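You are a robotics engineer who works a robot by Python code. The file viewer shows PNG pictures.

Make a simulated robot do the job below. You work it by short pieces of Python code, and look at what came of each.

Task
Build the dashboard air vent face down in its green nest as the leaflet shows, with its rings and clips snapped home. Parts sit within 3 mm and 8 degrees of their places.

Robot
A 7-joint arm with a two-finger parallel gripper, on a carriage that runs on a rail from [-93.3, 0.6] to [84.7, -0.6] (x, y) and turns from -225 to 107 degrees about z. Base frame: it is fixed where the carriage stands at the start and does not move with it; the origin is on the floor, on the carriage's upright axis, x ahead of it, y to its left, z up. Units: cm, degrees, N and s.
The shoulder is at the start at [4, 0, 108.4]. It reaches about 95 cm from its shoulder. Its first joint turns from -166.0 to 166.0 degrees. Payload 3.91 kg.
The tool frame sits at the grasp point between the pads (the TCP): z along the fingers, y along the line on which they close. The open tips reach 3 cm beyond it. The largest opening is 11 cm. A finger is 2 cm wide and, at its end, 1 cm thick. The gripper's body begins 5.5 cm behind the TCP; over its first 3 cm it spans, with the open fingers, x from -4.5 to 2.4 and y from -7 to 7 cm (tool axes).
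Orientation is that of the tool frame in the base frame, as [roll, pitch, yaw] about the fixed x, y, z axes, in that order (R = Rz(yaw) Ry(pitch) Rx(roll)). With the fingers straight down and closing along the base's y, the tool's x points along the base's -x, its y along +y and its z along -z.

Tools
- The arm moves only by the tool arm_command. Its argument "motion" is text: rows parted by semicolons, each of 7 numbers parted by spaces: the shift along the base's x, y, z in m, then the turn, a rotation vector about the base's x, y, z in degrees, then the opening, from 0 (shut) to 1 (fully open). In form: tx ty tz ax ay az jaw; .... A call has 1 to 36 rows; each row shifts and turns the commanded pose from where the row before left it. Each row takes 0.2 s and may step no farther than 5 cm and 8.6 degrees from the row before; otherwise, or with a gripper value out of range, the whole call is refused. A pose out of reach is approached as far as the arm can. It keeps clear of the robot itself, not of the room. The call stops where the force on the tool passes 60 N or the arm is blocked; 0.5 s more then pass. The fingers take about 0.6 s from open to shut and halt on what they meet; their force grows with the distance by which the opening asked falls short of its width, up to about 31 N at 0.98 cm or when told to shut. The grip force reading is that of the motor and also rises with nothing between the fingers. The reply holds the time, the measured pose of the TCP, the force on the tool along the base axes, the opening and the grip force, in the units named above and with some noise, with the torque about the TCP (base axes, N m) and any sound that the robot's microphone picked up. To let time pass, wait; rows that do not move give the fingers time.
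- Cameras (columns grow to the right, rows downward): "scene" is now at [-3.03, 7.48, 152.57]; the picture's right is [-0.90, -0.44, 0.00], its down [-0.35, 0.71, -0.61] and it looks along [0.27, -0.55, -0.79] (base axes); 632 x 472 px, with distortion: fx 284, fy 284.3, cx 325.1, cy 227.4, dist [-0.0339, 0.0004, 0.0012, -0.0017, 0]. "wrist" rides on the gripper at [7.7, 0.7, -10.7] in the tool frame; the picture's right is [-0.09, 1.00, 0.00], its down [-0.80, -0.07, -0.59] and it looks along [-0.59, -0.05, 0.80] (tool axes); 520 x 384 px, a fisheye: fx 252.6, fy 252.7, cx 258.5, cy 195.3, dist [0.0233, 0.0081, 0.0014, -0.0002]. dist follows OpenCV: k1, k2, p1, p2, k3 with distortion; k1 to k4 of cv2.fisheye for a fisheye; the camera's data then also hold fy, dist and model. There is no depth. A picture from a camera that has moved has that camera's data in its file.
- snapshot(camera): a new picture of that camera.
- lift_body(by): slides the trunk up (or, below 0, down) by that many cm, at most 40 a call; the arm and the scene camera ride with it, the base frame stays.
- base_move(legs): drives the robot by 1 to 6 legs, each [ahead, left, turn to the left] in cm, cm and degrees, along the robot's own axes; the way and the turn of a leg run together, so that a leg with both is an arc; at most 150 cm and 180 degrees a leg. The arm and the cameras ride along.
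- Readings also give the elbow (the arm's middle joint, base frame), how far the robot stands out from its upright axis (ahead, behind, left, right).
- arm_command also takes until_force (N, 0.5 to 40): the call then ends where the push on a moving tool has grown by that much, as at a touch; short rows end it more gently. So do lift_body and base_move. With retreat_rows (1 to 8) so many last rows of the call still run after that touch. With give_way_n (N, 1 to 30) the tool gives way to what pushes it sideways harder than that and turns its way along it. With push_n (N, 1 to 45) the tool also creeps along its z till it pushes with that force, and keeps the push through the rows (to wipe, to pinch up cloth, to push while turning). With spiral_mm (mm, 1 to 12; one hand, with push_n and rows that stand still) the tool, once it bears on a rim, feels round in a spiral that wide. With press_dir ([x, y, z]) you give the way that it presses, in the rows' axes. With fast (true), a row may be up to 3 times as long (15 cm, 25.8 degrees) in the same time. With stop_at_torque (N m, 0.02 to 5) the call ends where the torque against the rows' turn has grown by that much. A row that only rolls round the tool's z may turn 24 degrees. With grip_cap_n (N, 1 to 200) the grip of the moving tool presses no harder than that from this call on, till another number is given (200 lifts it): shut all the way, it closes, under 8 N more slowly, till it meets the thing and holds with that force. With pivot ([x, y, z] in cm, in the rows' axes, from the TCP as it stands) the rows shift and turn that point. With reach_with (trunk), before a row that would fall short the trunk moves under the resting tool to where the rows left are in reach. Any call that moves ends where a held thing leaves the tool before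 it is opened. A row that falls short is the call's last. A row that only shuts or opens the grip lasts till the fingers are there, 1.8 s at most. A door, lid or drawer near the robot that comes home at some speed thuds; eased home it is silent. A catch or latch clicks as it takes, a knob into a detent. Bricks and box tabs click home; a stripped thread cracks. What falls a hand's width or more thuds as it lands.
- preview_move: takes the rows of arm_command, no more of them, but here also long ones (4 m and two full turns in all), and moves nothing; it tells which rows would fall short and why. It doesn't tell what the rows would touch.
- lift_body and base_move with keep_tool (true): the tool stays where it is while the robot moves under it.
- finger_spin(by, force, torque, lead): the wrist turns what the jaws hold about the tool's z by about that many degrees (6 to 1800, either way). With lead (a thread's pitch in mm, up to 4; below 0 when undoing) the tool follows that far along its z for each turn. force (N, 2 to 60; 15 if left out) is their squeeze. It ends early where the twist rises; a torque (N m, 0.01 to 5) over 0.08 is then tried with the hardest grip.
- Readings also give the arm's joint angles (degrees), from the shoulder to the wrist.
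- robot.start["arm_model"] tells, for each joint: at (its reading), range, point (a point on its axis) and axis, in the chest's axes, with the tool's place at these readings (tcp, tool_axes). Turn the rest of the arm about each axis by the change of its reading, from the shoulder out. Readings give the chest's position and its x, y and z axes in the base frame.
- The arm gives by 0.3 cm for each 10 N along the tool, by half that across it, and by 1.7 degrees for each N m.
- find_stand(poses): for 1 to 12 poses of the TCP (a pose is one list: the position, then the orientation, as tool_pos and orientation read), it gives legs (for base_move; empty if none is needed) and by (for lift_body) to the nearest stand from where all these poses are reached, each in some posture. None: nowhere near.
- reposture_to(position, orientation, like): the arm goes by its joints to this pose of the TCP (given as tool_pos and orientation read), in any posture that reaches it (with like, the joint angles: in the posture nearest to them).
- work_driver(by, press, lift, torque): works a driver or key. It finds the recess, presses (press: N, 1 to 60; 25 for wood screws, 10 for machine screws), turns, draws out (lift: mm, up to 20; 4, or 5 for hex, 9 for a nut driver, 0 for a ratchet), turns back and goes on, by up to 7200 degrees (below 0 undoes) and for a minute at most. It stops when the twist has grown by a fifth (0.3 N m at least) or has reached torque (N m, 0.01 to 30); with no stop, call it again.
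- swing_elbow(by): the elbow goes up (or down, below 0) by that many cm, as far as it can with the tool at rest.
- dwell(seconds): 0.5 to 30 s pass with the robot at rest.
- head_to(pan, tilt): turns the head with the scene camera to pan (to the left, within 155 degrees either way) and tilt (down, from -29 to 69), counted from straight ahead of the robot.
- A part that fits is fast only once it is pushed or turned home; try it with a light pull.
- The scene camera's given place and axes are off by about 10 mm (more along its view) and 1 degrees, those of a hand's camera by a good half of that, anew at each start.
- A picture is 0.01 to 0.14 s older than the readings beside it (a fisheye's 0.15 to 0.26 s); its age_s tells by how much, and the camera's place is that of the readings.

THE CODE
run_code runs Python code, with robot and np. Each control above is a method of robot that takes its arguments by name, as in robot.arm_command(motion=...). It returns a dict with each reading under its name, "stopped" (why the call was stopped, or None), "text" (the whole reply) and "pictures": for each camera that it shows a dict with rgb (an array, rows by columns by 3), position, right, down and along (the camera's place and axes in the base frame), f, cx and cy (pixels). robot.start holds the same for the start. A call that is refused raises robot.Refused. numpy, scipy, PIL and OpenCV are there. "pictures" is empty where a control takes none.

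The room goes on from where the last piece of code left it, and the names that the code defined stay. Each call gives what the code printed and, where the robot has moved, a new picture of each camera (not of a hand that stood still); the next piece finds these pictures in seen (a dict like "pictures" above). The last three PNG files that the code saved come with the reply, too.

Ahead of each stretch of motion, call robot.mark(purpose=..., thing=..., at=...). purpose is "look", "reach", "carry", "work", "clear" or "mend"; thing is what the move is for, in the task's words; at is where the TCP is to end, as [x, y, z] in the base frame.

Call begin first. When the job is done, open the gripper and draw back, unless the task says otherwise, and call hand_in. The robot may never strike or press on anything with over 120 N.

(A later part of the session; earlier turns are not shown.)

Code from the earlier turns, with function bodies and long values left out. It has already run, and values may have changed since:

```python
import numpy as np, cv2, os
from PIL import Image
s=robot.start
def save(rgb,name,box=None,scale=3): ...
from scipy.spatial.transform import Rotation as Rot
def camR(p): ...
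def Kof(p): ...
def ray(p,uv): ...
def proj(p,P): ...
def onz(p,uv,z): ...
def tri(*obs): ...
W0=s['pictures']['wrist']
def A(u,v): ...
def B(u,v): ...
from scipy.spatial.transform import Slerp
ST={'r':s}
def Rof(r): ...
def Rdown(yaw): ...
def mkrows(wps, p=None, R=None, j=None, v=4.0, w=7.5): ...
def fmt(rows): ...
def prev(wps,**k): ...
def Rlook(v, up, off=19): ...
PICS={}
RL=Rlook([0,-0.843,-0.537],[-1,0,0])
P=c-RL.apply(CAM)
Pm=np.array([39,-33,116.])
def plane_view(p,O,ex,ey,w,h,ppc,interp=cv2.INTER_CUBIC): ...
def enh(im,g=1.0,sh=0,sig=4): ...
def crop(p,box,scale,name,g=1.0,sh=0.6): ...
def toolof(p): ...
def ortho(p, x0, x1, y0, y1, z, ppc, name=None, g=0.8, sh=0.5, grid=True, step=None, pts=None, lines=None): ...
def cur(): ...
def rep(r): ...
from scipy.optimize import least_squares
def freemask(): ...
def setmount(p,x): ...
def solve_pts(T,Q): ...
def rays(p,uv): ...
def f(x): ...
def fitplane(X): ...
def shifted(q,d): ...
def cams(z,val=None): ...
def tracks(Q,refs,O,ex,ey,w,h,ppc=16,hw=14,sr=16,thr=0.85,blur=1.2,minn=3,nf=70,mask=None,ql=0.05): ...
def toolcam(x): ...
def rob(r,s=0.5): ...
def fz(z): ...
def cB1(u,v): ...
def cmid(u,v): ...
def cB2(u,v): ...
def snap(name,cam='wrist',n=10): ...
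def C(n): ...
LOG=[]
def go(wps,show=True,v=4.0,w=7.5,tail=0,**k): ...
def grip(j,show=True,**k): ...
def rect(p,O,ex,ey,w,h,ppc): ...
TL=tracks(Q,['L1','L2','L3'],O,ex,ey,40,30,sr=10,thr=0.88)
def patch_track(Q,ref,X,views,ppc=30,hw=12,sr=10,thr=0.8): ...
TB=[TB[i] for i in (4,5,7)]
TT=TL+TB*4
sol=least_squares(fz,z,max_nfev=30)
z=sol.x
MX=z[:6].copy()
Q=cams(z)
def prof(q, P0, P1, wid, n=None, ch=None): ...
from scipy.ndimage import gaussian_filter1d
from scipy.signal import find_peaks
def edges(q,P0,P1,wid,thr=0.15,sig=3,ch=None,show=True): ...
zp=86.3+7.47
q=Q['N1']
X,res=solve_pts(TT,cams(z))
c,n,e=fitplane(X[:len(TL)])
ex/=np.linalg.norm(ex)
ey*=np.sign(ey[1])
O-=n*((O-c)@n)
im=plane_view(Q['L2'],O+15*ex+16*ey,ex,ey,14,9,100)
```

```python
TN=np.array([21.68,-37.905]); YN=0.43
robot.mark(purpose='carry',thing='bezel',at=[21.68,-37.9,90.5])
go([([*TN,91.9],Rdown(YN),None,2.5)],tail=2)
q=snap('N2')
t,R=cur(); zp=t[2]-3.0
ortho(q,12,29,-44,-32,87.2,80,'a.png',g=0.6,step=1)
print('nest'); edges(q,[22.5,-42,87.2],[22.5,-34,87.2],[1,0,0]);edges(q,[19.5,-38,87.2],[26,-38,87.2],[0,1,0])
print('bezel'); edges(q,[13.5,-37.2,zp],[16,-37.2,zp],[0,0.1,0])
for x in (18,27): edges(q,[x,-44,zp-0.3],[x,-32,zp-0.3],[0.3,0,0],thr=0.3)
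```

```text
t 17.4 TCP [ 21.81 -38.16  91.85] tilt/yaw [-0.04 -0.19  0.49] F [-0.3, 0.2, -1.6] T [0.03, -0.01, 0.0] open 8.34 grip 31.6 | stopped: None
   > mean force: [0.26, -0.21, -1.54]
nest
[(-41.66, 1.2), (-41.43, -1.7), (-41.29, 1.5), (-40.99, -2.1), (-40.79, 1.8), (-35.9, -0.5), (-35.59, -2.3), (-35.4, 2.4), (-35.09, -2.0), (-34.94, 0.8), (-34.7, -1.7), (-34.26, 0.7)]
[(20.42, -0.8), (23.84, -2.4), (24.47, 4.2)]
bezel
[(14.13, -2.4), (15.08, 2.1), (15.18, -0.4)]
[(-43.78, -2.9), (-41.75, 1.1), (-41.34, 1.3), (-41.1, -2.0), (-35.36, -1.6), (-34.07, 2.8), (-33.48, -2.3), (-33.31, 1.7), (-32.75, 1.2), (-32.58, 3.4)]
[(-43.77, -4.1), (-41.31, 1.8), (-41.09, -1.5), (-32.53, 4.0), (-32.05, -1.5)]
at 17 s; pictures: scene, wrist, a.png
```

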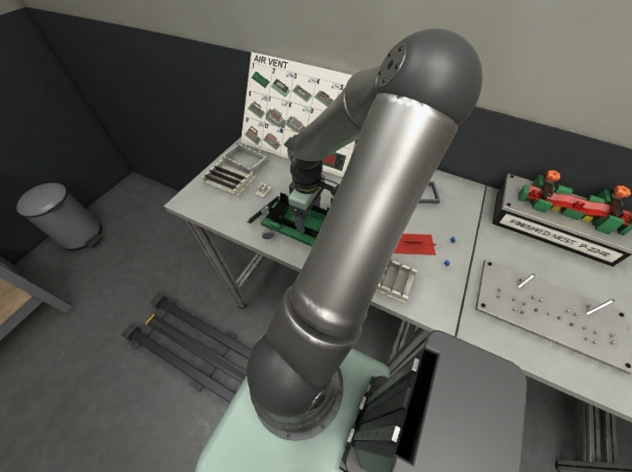

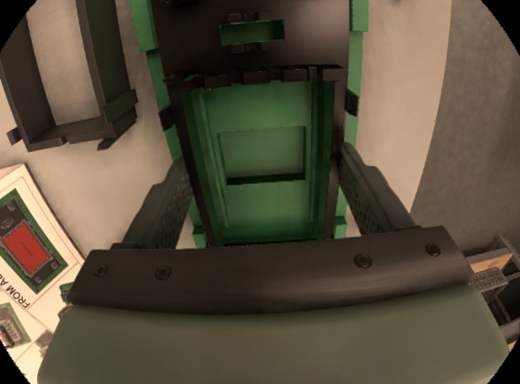

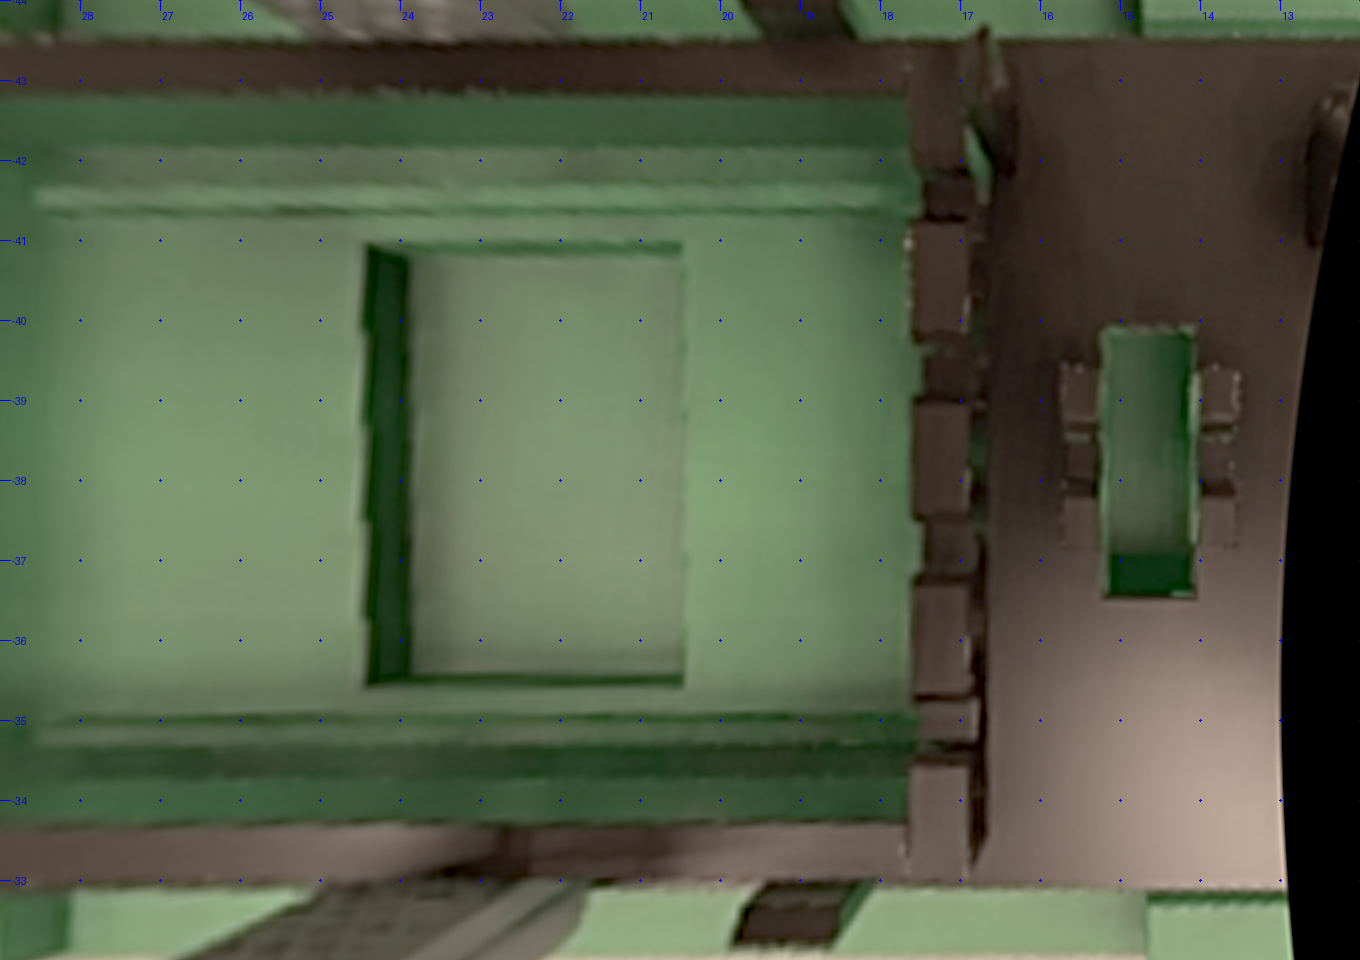

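```python
def E(a): return Rot.from_euler('xyz',a,degrees=True)
CM={}
cp,cR=W0['tcp'].copy(),W0['R']; CM['W0']=(cp.copy(),cR)
R0=Rof(s); Rm1=Slerp([0,1],Rot.concatenate([R0,RL]))(0.4)
Rm2=Slerp([0,1],Rot.concatenate([PICS['L3']['R'],Rdown(0)]))(0.65)
seq=[('mid',np.array(s['tool_pos']),R0,Pm,Rm1),
('L1',[39.0,-32.83,116.06],E([-157.0,-6.0,175.1]),P,RL),
('L2',[34.92,-57.7,107.69],E([-121.0,-9.9,163.8]),P+[10,0,0],RL),
('L3',[44.54,-57.47,107.95],E([-121.0,-10.0,163.7]),P+[20,0,0],RL),
('B1',PICS['L3']['tcp'],PICS['L3']['R'],[50,-45,107],Rm2),
('B2b',PICS['B1']['tcp'],PICS['B1']['R'],[45,-31.5,103],Rdown(0)),
('B3',PICS['B2b']['tcp'],PICS['B2b']['R'],[51.3,-31.7,93.5],Rdown(1.1)),
('B4',PICS['B3']['tcp'],PICS['B3']['R'],[53.8,-30.17,89.45],Rdown(2.2)),
(None,LOG[0][0],PICS['B4']['R'],LOG[0][1],Rdown(2.2)),
('N1',LOG[1][0],E([-0.02,-0.18,2.43])*Rdown(0),LOG[1][1],Rdown(0)),
('N2',LOG[2][0],PICS['N1']['R'],LOG[2][1],Rdown(YN))]
for n,a,Ra,b,Rb in seq:
    cp=cp+np.array(b)-np.array(a); cR=Rb*Ra.inv()*cR
    if n:
        CM[n]=(cp.copy(),cR); p=PICS[n]; print(n,'cmd',cp,(cR*Rdown(0).inv()).as_euler('xyz',degrees=True),'rep-cmd',p['tcp']-cp,(p['R']*cR.inv()).as_rotvec(degrees=True))
for l in LOG: print(l[4])
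def withcmd(n):
    p=dict(PICS[n]); p['tcp'],p['R']=CM[n]; return setmount(p,MX)
for n in ('N1','N2'):
    q=withcmd(n); print(n); edges(q,[22.5,-41.1,87.2],[22.5,-35.0,87.2],[1,0,0]);edges(q,[19.5,-38,87.2],[26,-38,87.2],[0,1,0])
```

```text
mid cmd [ 38.78 -33.1  116.01] [-23.16   6.02  -5.04] rep-cmd [0.11 0.08 0.11] [0.17 0.02 0.19]
L1 cmd [ 34.57 -57.89 107.75] [-59.1   10.01 -16.32] rep-cmd [0.15 0.04 0.11] [ 0.05 -0.16  0.12]
L2 cmd [ 44.45 -57.81 107.87] [-59.04  10.18 -16.32] rep-cmd [0.08 0.01 0.02] [ 0.04 -0.1  -0.01]
L3 cmd [ 54.71 -57.97 107.73] [-58.98  10.26 -16.21] rep-cmd [ 0.05 -0.16  0.01] [ 0.05 -0.23 -0.21]
B1 cmd [ 49.95 -44.84 106.99] [-20.26   5.44  -4.13] rep-cmd [ 0.03 -0.02  0.13] [0.08 0.04 0.36]
B2b cmd [ 44.97 -31.48 102.87] [-0.04  0.08 -0.35] rep-cmd [0.25 0.14 0.15] [0.1  0.26 0.39]
B3 cmd [ 51.05 -31.84  93.35] [-0.09 -0.26  0.71] rep-cmd [ 0.39 -0.03  0.14] [0.03 0.12 0.15]
B4 cmd [ 53.41 -30.14  89.31] [-0.03 -0.12  2.05] rep-cmd [0.14 0.17 0.03] [ 0.04 -0.02 -0.14]
N1 cmd [ 21.87 -38.3   96.57] [-0.02  0.21 -0.09] rep-cmd [-0.09  0.25  0.2 ] [-0.05  0.05  0.07]
N2 cmd [ 21.77 -38.16  91.7 ] [ 0.05 -0.05  0.36] rep-cmd [ 0.05 -0.    0.15] [-0.08 -0.14  0.13]
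[61.1, 55.7, 46.7, 89.1, -46.4, 55.9, -2.2]
[111.5, 31.8, 57.2, 121.2, -37.7, 47.0, -30.9]
[107.0, 36.8, 51.5, 122.6, -44.4, 41.6, -26.0]
N1
[(-40.96, -2.4), (-40.78, 2.1), (-36.07, -0.4), (-35.93, -0.5), (-35.55, -1.0), (-35.36, 1.6), (-35.12, -1.3), (-35.02, 1.2)]
[(20.67, -1.4), (24.21, -2.0), (24.69, 3.5)]
N2
[(-40.95, -2.1), (-40.75, 1.7), (-35.92, -0.5), (-35.61, -2.3), (-35.41, 2.4), (-35.11, -1.9)]
[(20.31, -0.8), (23.68, -2.4), (24.31, 4.3)]
at 17 s; pictures: none, as the robot has not moved
```

```python
t,R=cur()
go([(t+[-0.42,-0.03,-0.15],None,None),(t+[-0.42,-0.03,-1.75],None,None,0.3)],until_force=6,tail=2)
r=robot.dwell(seconds=0.5); ST['r']=r; rep(r)
q=snap('N3')
ortho(q,12,29,-46,-30,87.2,70,'a.png',g=0.6,step=1)
```

```text
t 19.2 TCP [ 21.23 -38.09  90.74] tilt/yaw [-0.06  0.06  0.4 ] F [-0.1, -0.5, -0.8] T [-0.06, -0.04, -0.03] open 8.34 grip 31.0 | stopped: stopped in row 7: the force on the tool changed by as much as was asked; the commanded pose now lies on the row's line, as far along as the tool got
   > stopped in row 7: the force on the tool changed by as much as was asked; the commanded pose now lies on the row's line, as far along as the tool got
t 19.7 TCP [ 21.23 -38.07  90.74] tilt/yaw [-0.07  0.05  0.32] F [-3.1, -1.0, 0.5] T [0.01, -0.05, 0.01] open 8.34 grip 30.6 | stopped: None
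   > mean force: [-1.38, -0.53, 0.24]
at 20 s; pictures: scene, wrist, a.png
```

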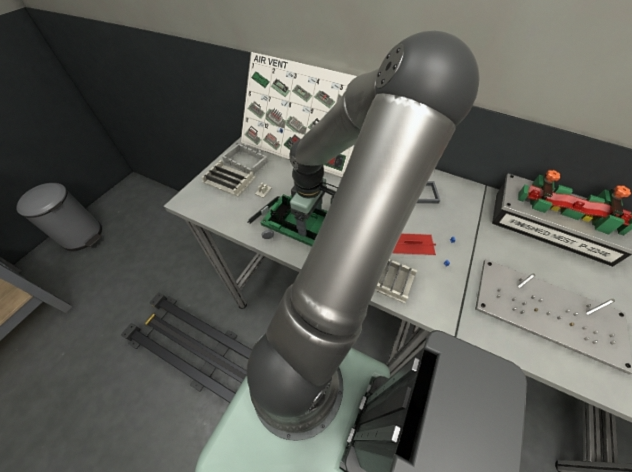

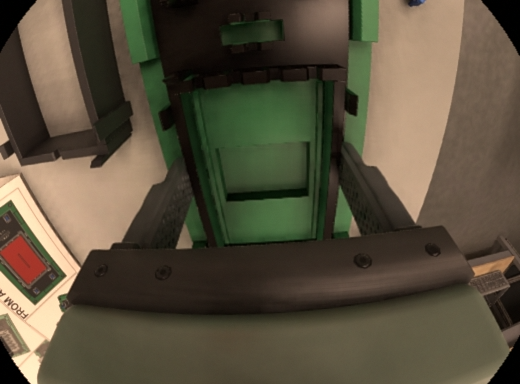

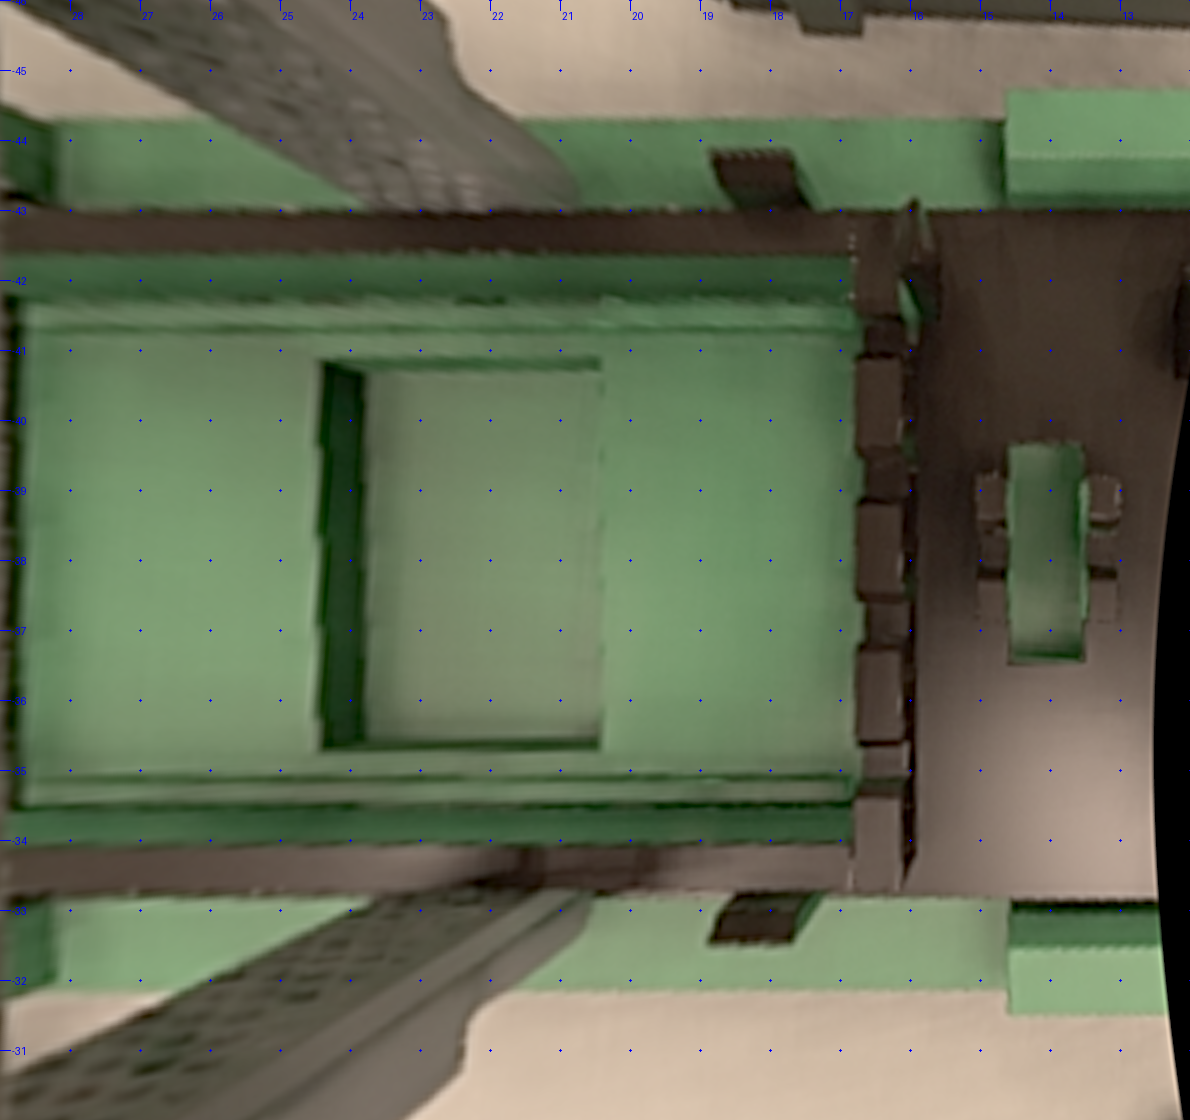

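```python
def raw(rows,show=True,**k):
    rows=[list(np.array(r[:3])/100)+list(r[3:6])+[r[6] if len(r)>6 else ST['jaw']] if len(r)>3 else list(np.array(r)/100)+[0,0,0,ST['jaw']] for r in rows]
    r=robot.arm_command(motion=fmt(rows),**k); ST['r']=r; ST['jaw']=rows[-1][6]
    if show: rep(r)
    return r
r=raw([[0,0,-0.15]]*2+[[0,0,0]]*3)
q=snap('N4')
ortho(q,12,29,-46,-30,87.2,70,'a.png',g=0.6,step=1)
for n in ('N3','N4'):
    q=C(n); edges(q,[15.3,-45,87.2],[15.3,-31,87.2],[0.15,0,0],thr=0.1); edges(q,[19.5,-38,87.2],[26,-38,87.2],[0,1,0])
```

```text
t 20.8 TCP [ 21.29 -38.07  90.72] tilt/yaw [-0.13  0.11  0.25] F [-3.1, 0.4, 8.0] T [0.47, -0.02, 0.2] open 8.34 grip 30.4 | stopped: None
   > mean force: [-3.44, -0.35, 5.74]
[(-44.32, -1.4), (-43.02, -3.4), (-33.16, 3.0), (-31.84, 3.2), (-31.51, 0.4)]
[(23.76, -2.4), (24.47, 4.7)]
[(-44.36, -1.2), (-43.01, -3.4), (-33.17, 2.8), (-31.91, 3.7), (-31.54, 0.4), (-31.3, 0.4)]
[(23.8, -2.4), (24.51, 4.8)]
at 21 s; pictures: scene, wrist, a.png
```

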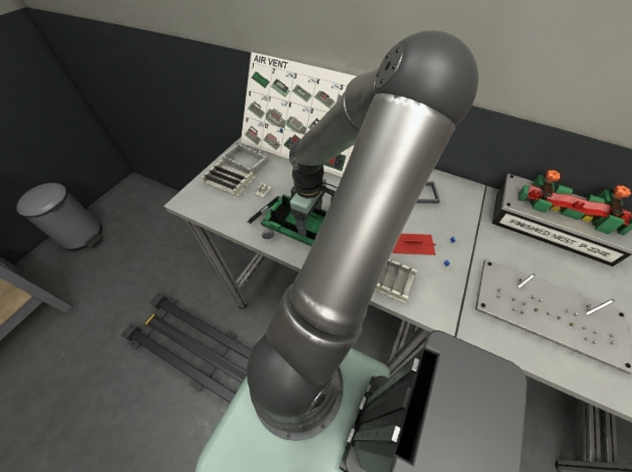

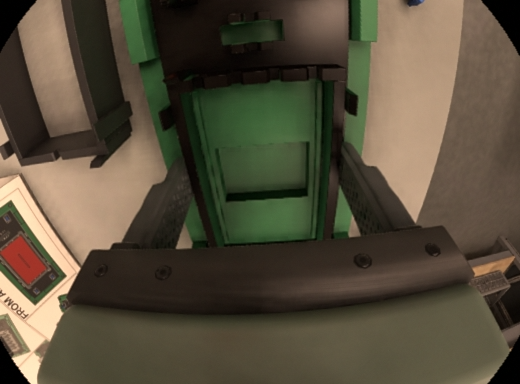

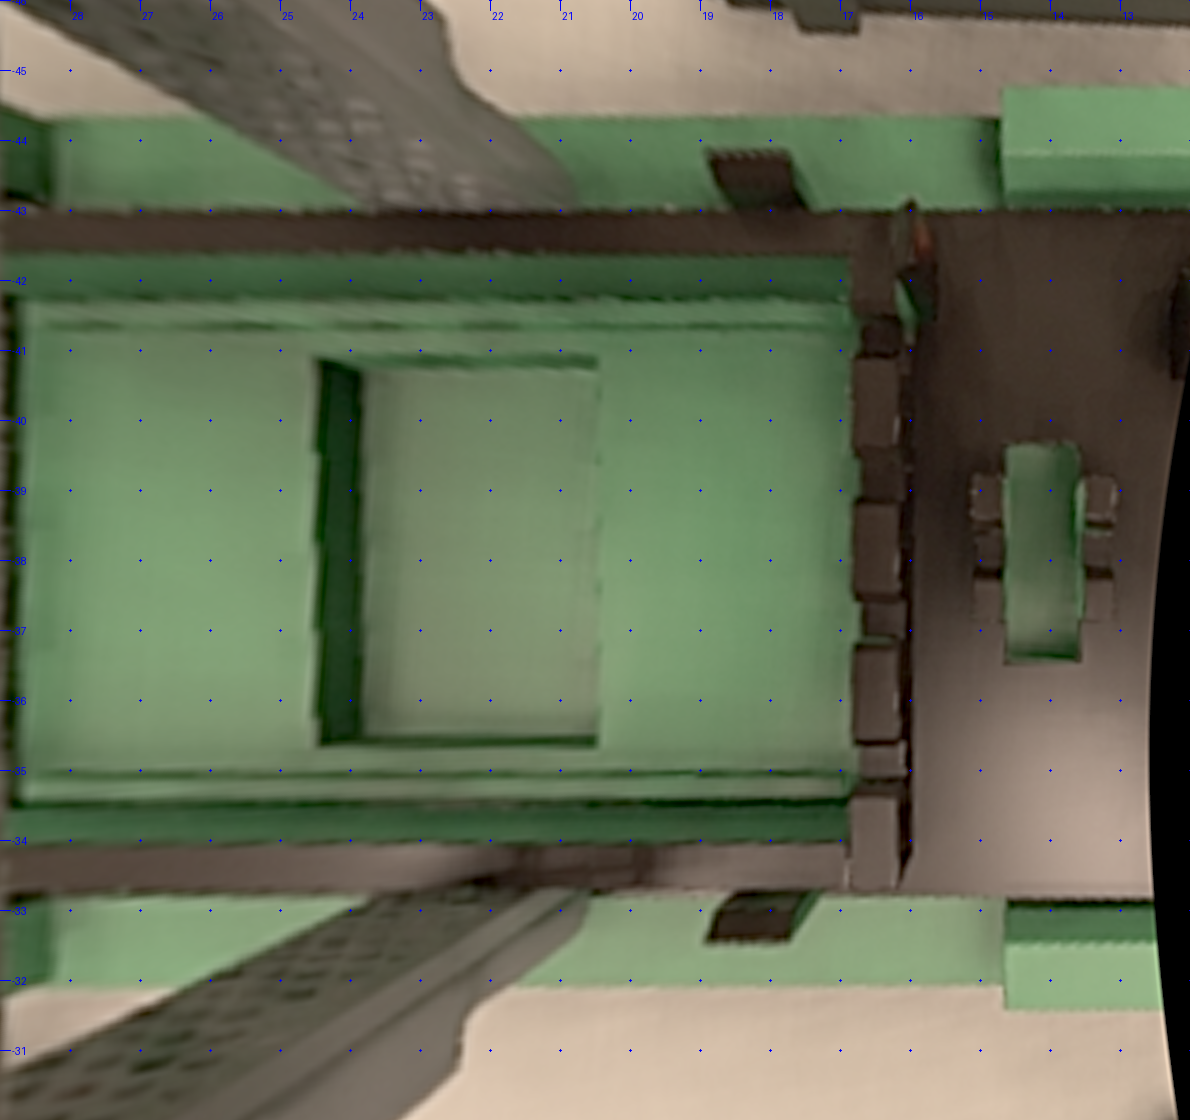

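```python
robot.mark(purpose='clear',thing='bezel',at=[23,-38.1,96])
raw([[0,0,0.25,0,0,0,9.5/11]],show=False)
grip(9.5/11,show=False)
t,R=cur()
go([(t+[0,0,2.2],None,None,2.5),([23.5,-38.1,96.5],Rdown(0),None)],tail=2)
q=snap('N5')
crop(q,(110,0,410,250),5,'a.png',0.55)
ortho(q,12,36,-46,-30,88.6,60,'b.png',g=0.5,step=1)
```

```text
t 23.0 TCP [ 23.67 -38.17  96.57] tilt/yaw [-0.06 -0.04  0.3 ] F [-0.1, 0.6, 0.0] T [0.01, 0.0, 0.02] open 9.52 grip 0.2 | stopped: None
   > mean force: [0.23, 0.08, 0.44]
at 23 s; pictures: scene, wrist, a.png, b.png
```

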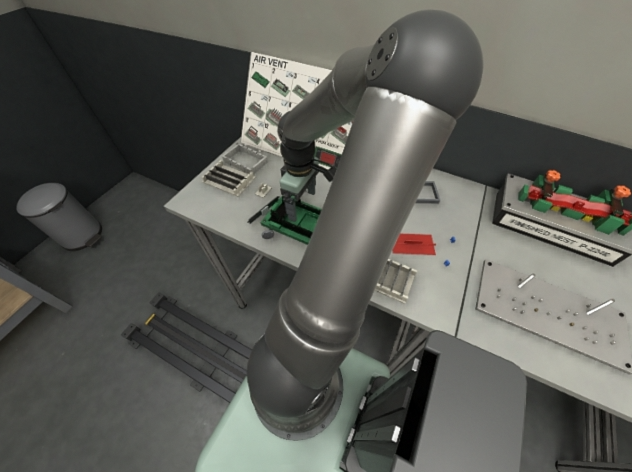

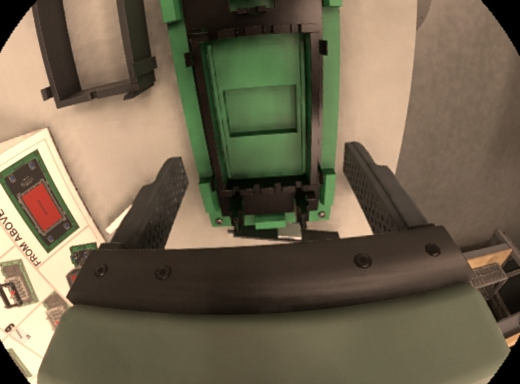

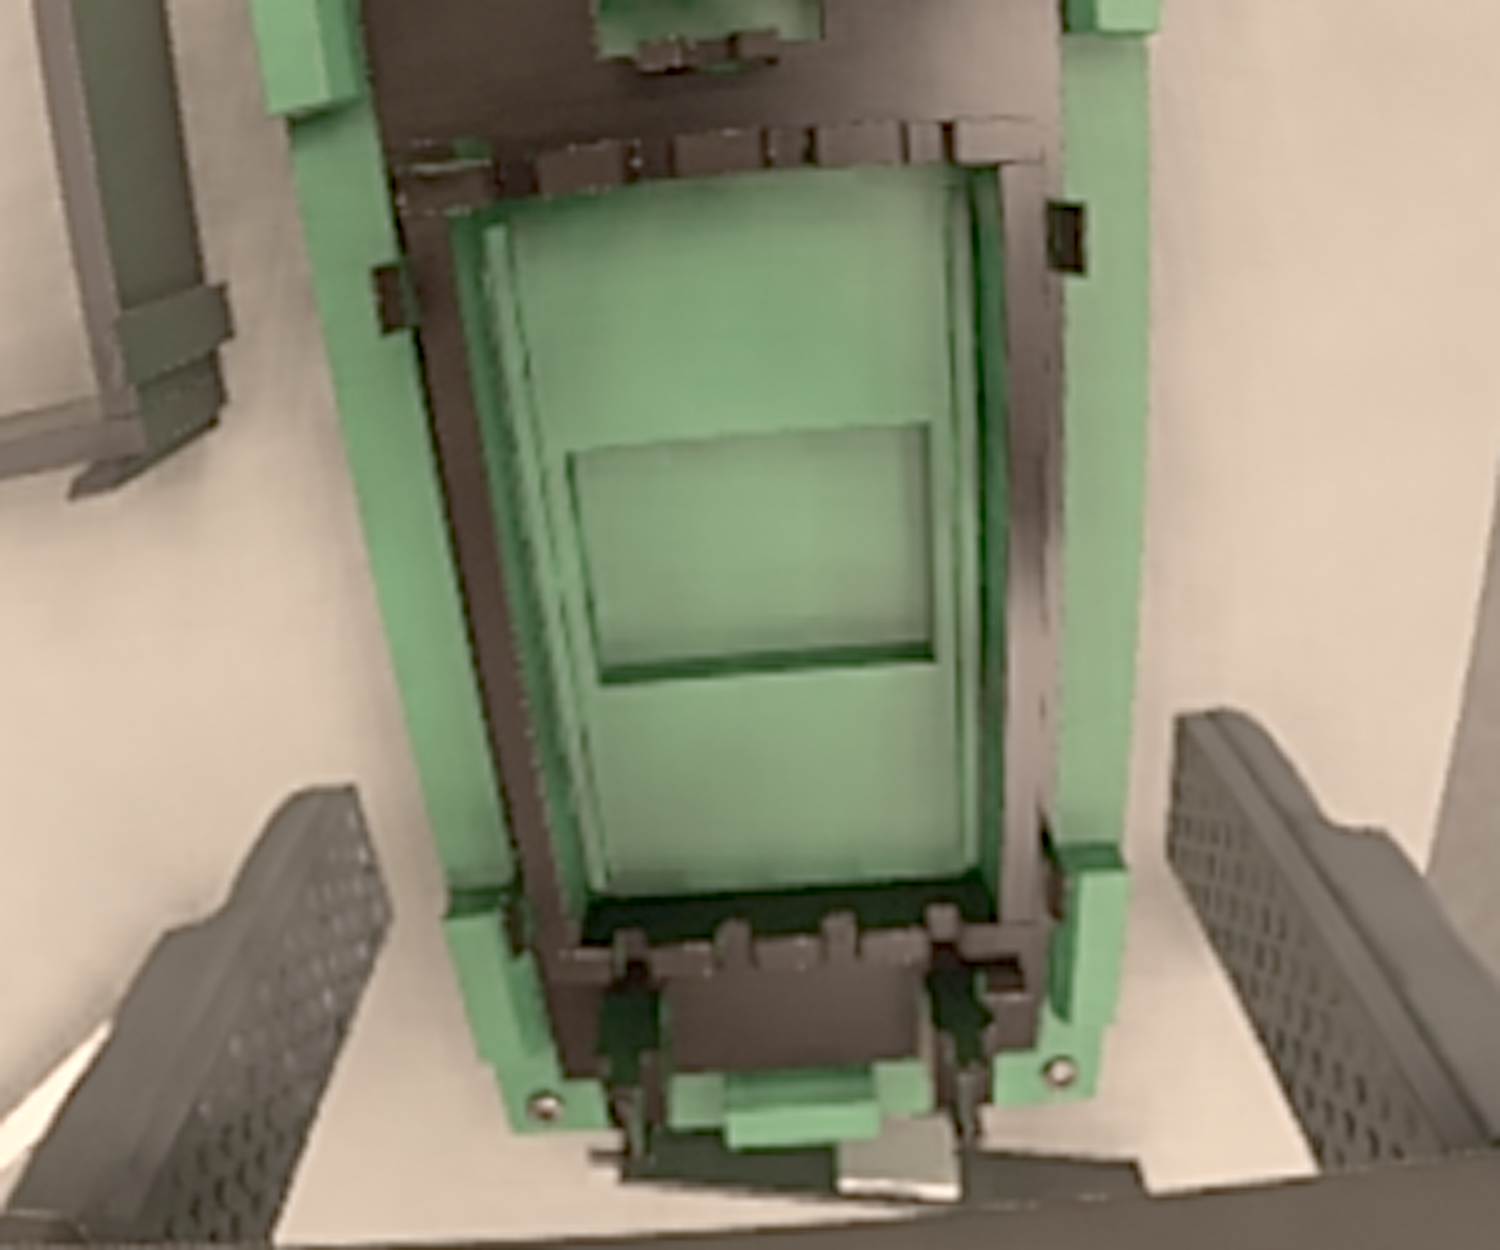

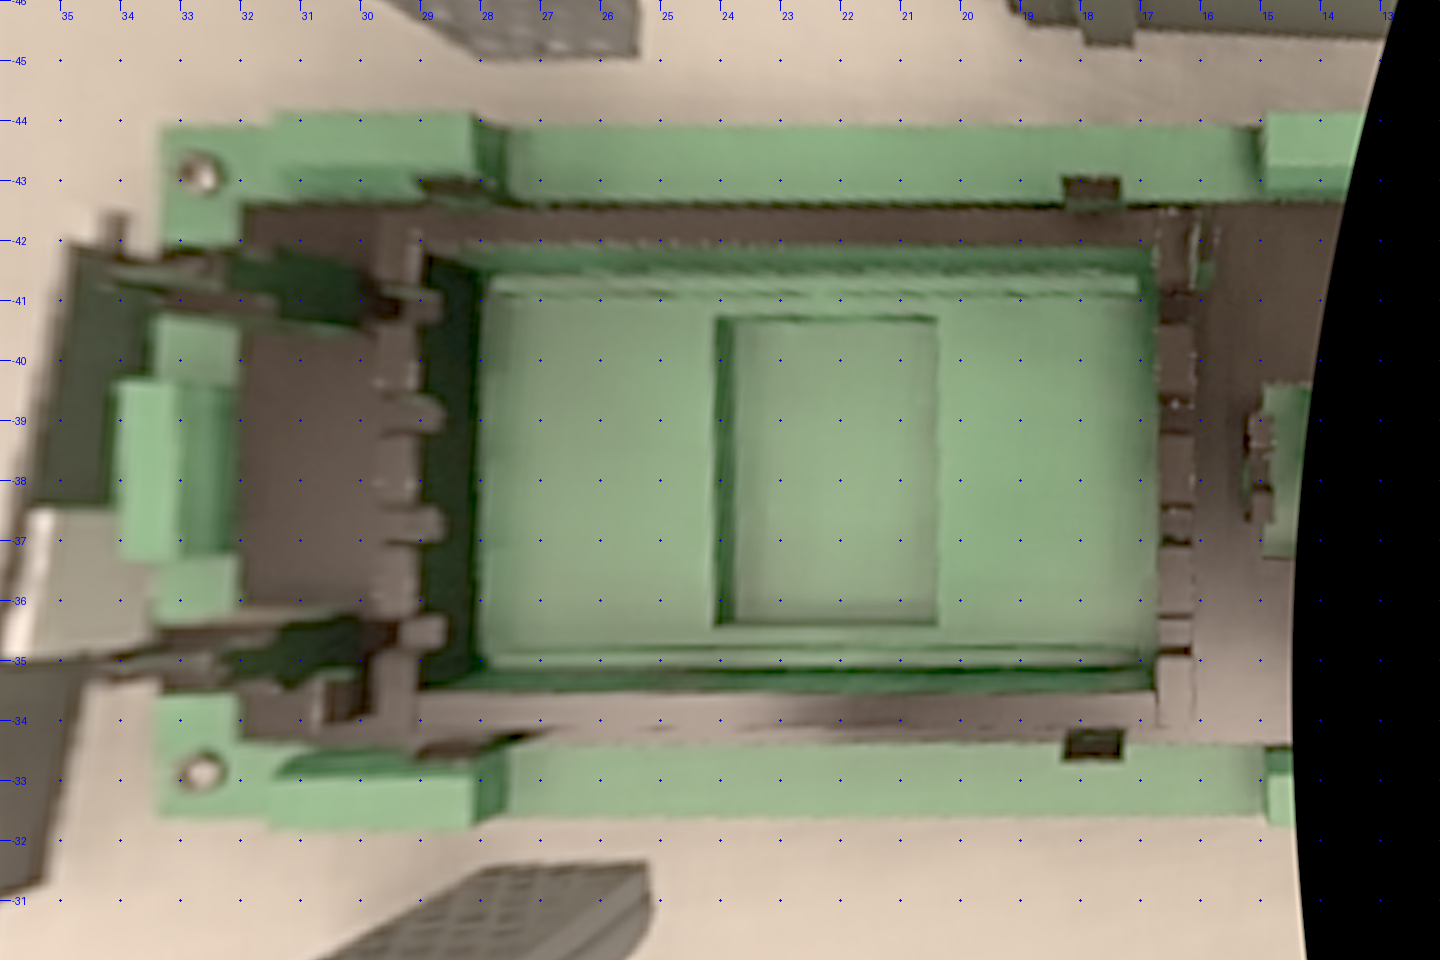

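```python
robot.mark(purpose='reach',thing='slat with the knob',at=[36.3,-36.5,90.5])
go([([36.2,-37.0,94.5],Rdown(78.6),3.0/11)],tail=2)
q=snap('K1')
crop(q,(110,0,410,250),5,'a.png',0.7)
ortho(q,24,42,-46,-28,88.0,70,'b.png',g=0.6,step=1)
```

```text
t 26.0 TCP [ 36.21 -36.8   94.46] tilt/yaw [ 0.29  0.02 78.42] F [-0.6, 0.5, 0.2] T [-0.02, -0.02, 0.01] open 3.01 grip 0.0 | stopped: None
   > mean force: [-0.17, -0.04, 0.3]
at 26 s; pictures: scene, wrist, a.png, b.png
```

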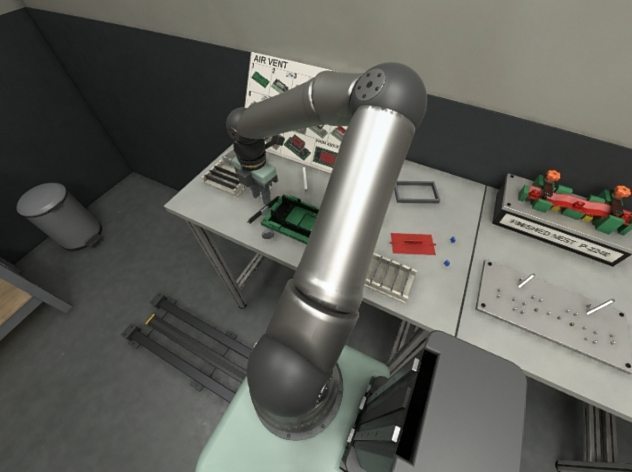

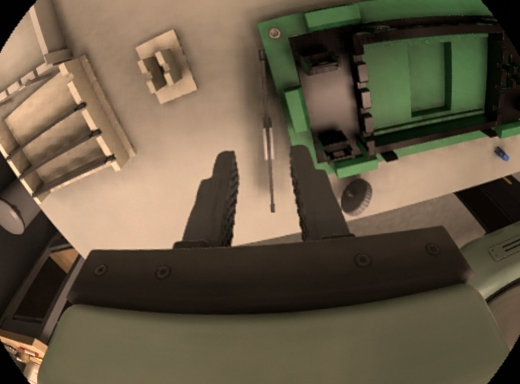

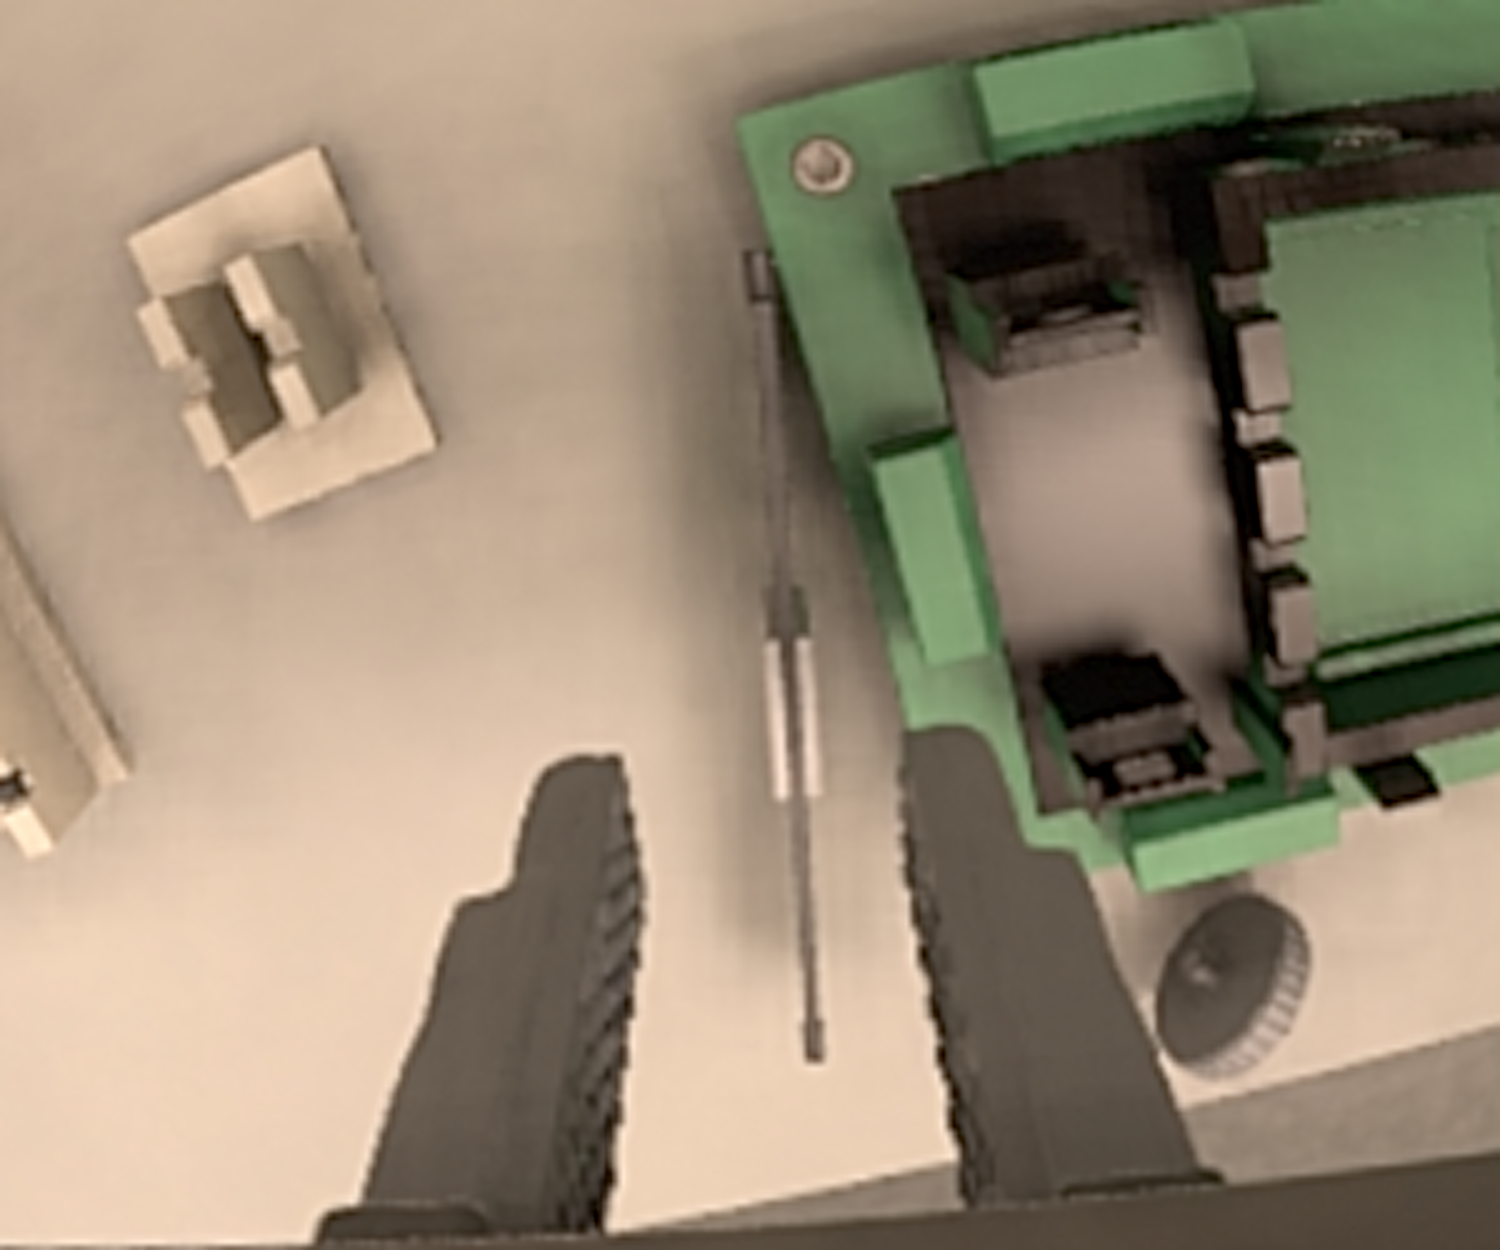

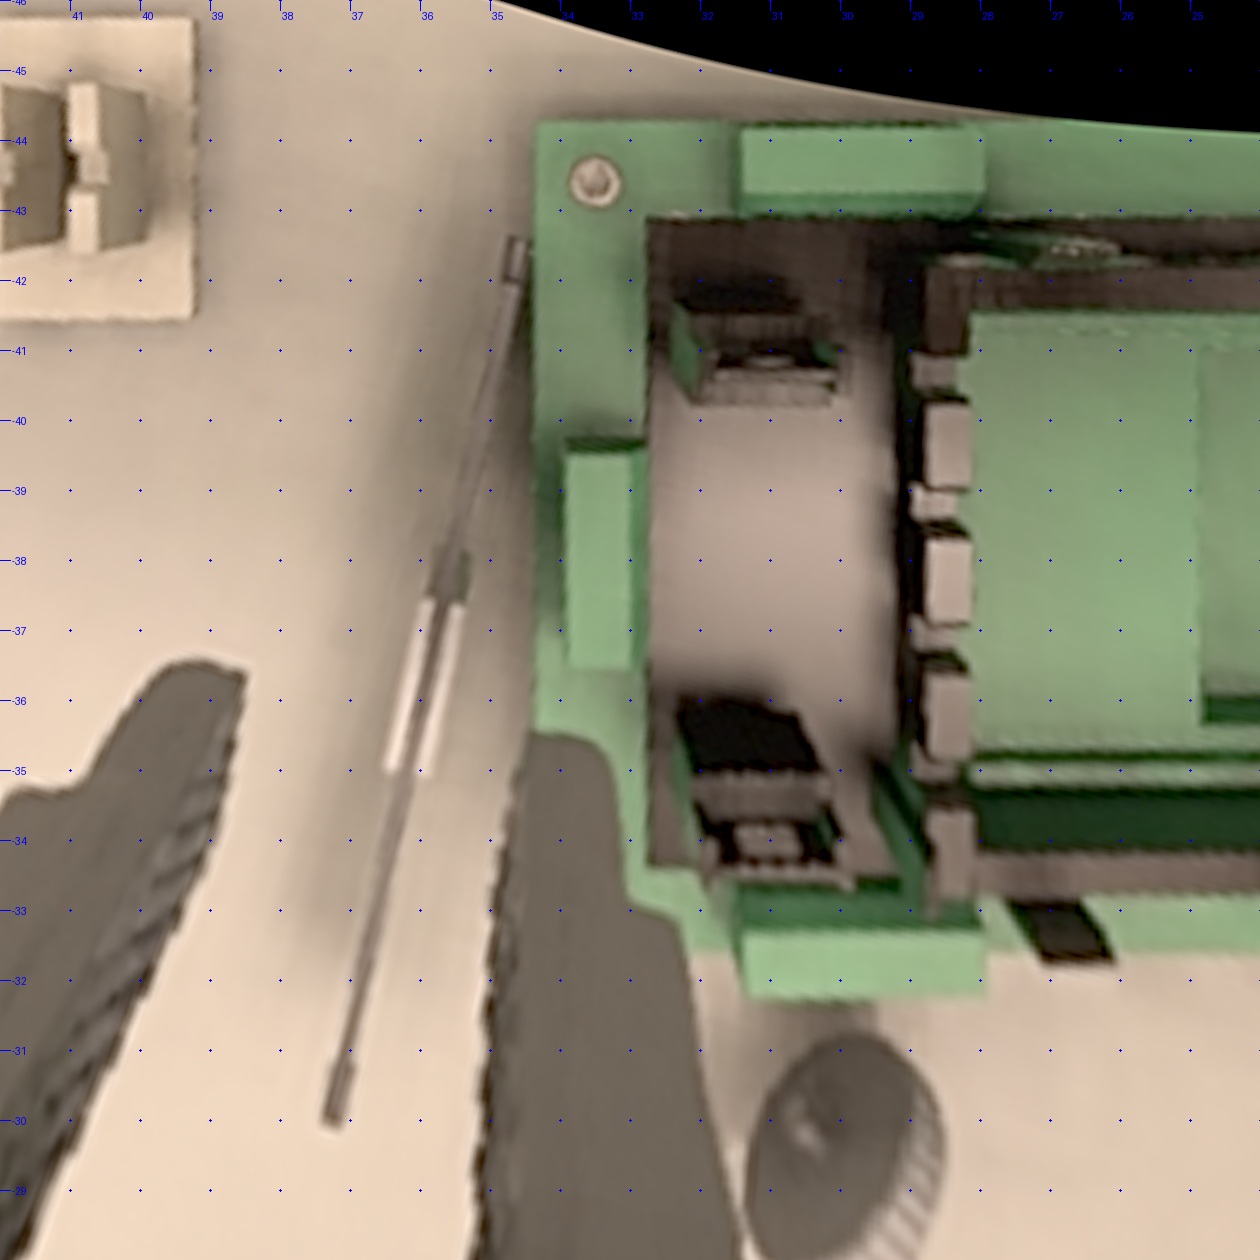

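```python
def tview(p,z,name,x0=-7,x1=9,y0=-5,y1=5,ppc=90,g=0.6,mx=None):
    # top view in the tool's own frame, at tool z; the camera's side (tool +x) is to the right
    q=dict(p); q['tcp']=np.zeros(3); q['R']=Rdown(0); q=setmount(q,MX if mx is None else mx)
    ortho(q,-x1,-x0,y0,y1,-z,ppc,name,g=g,step=1)
    return q
go([([35.95,-36.2,91.7],Rdown(78.2),1.5/11,1.5)],tail=2)
q=snap('K2')
crop(q,(170,30,370,250),6,'a.png',0.7)
qt=tview(PICS['K2'],3.5,'b.png')
```

```text
t 27.2 TCP [ 35.81 -36.4   91.79] tilt/yaw [ 0.26  0.02 78.52] F [0.6, 0.3, -0.6] T [-0.02, 0.0, -0.03] open 1.52 grip 0.1 | stopped: None
   > mean force: [-0.01, 0.16, 0.22]
at 27 s; pictures: scene, wrist, a.png, b.png
```

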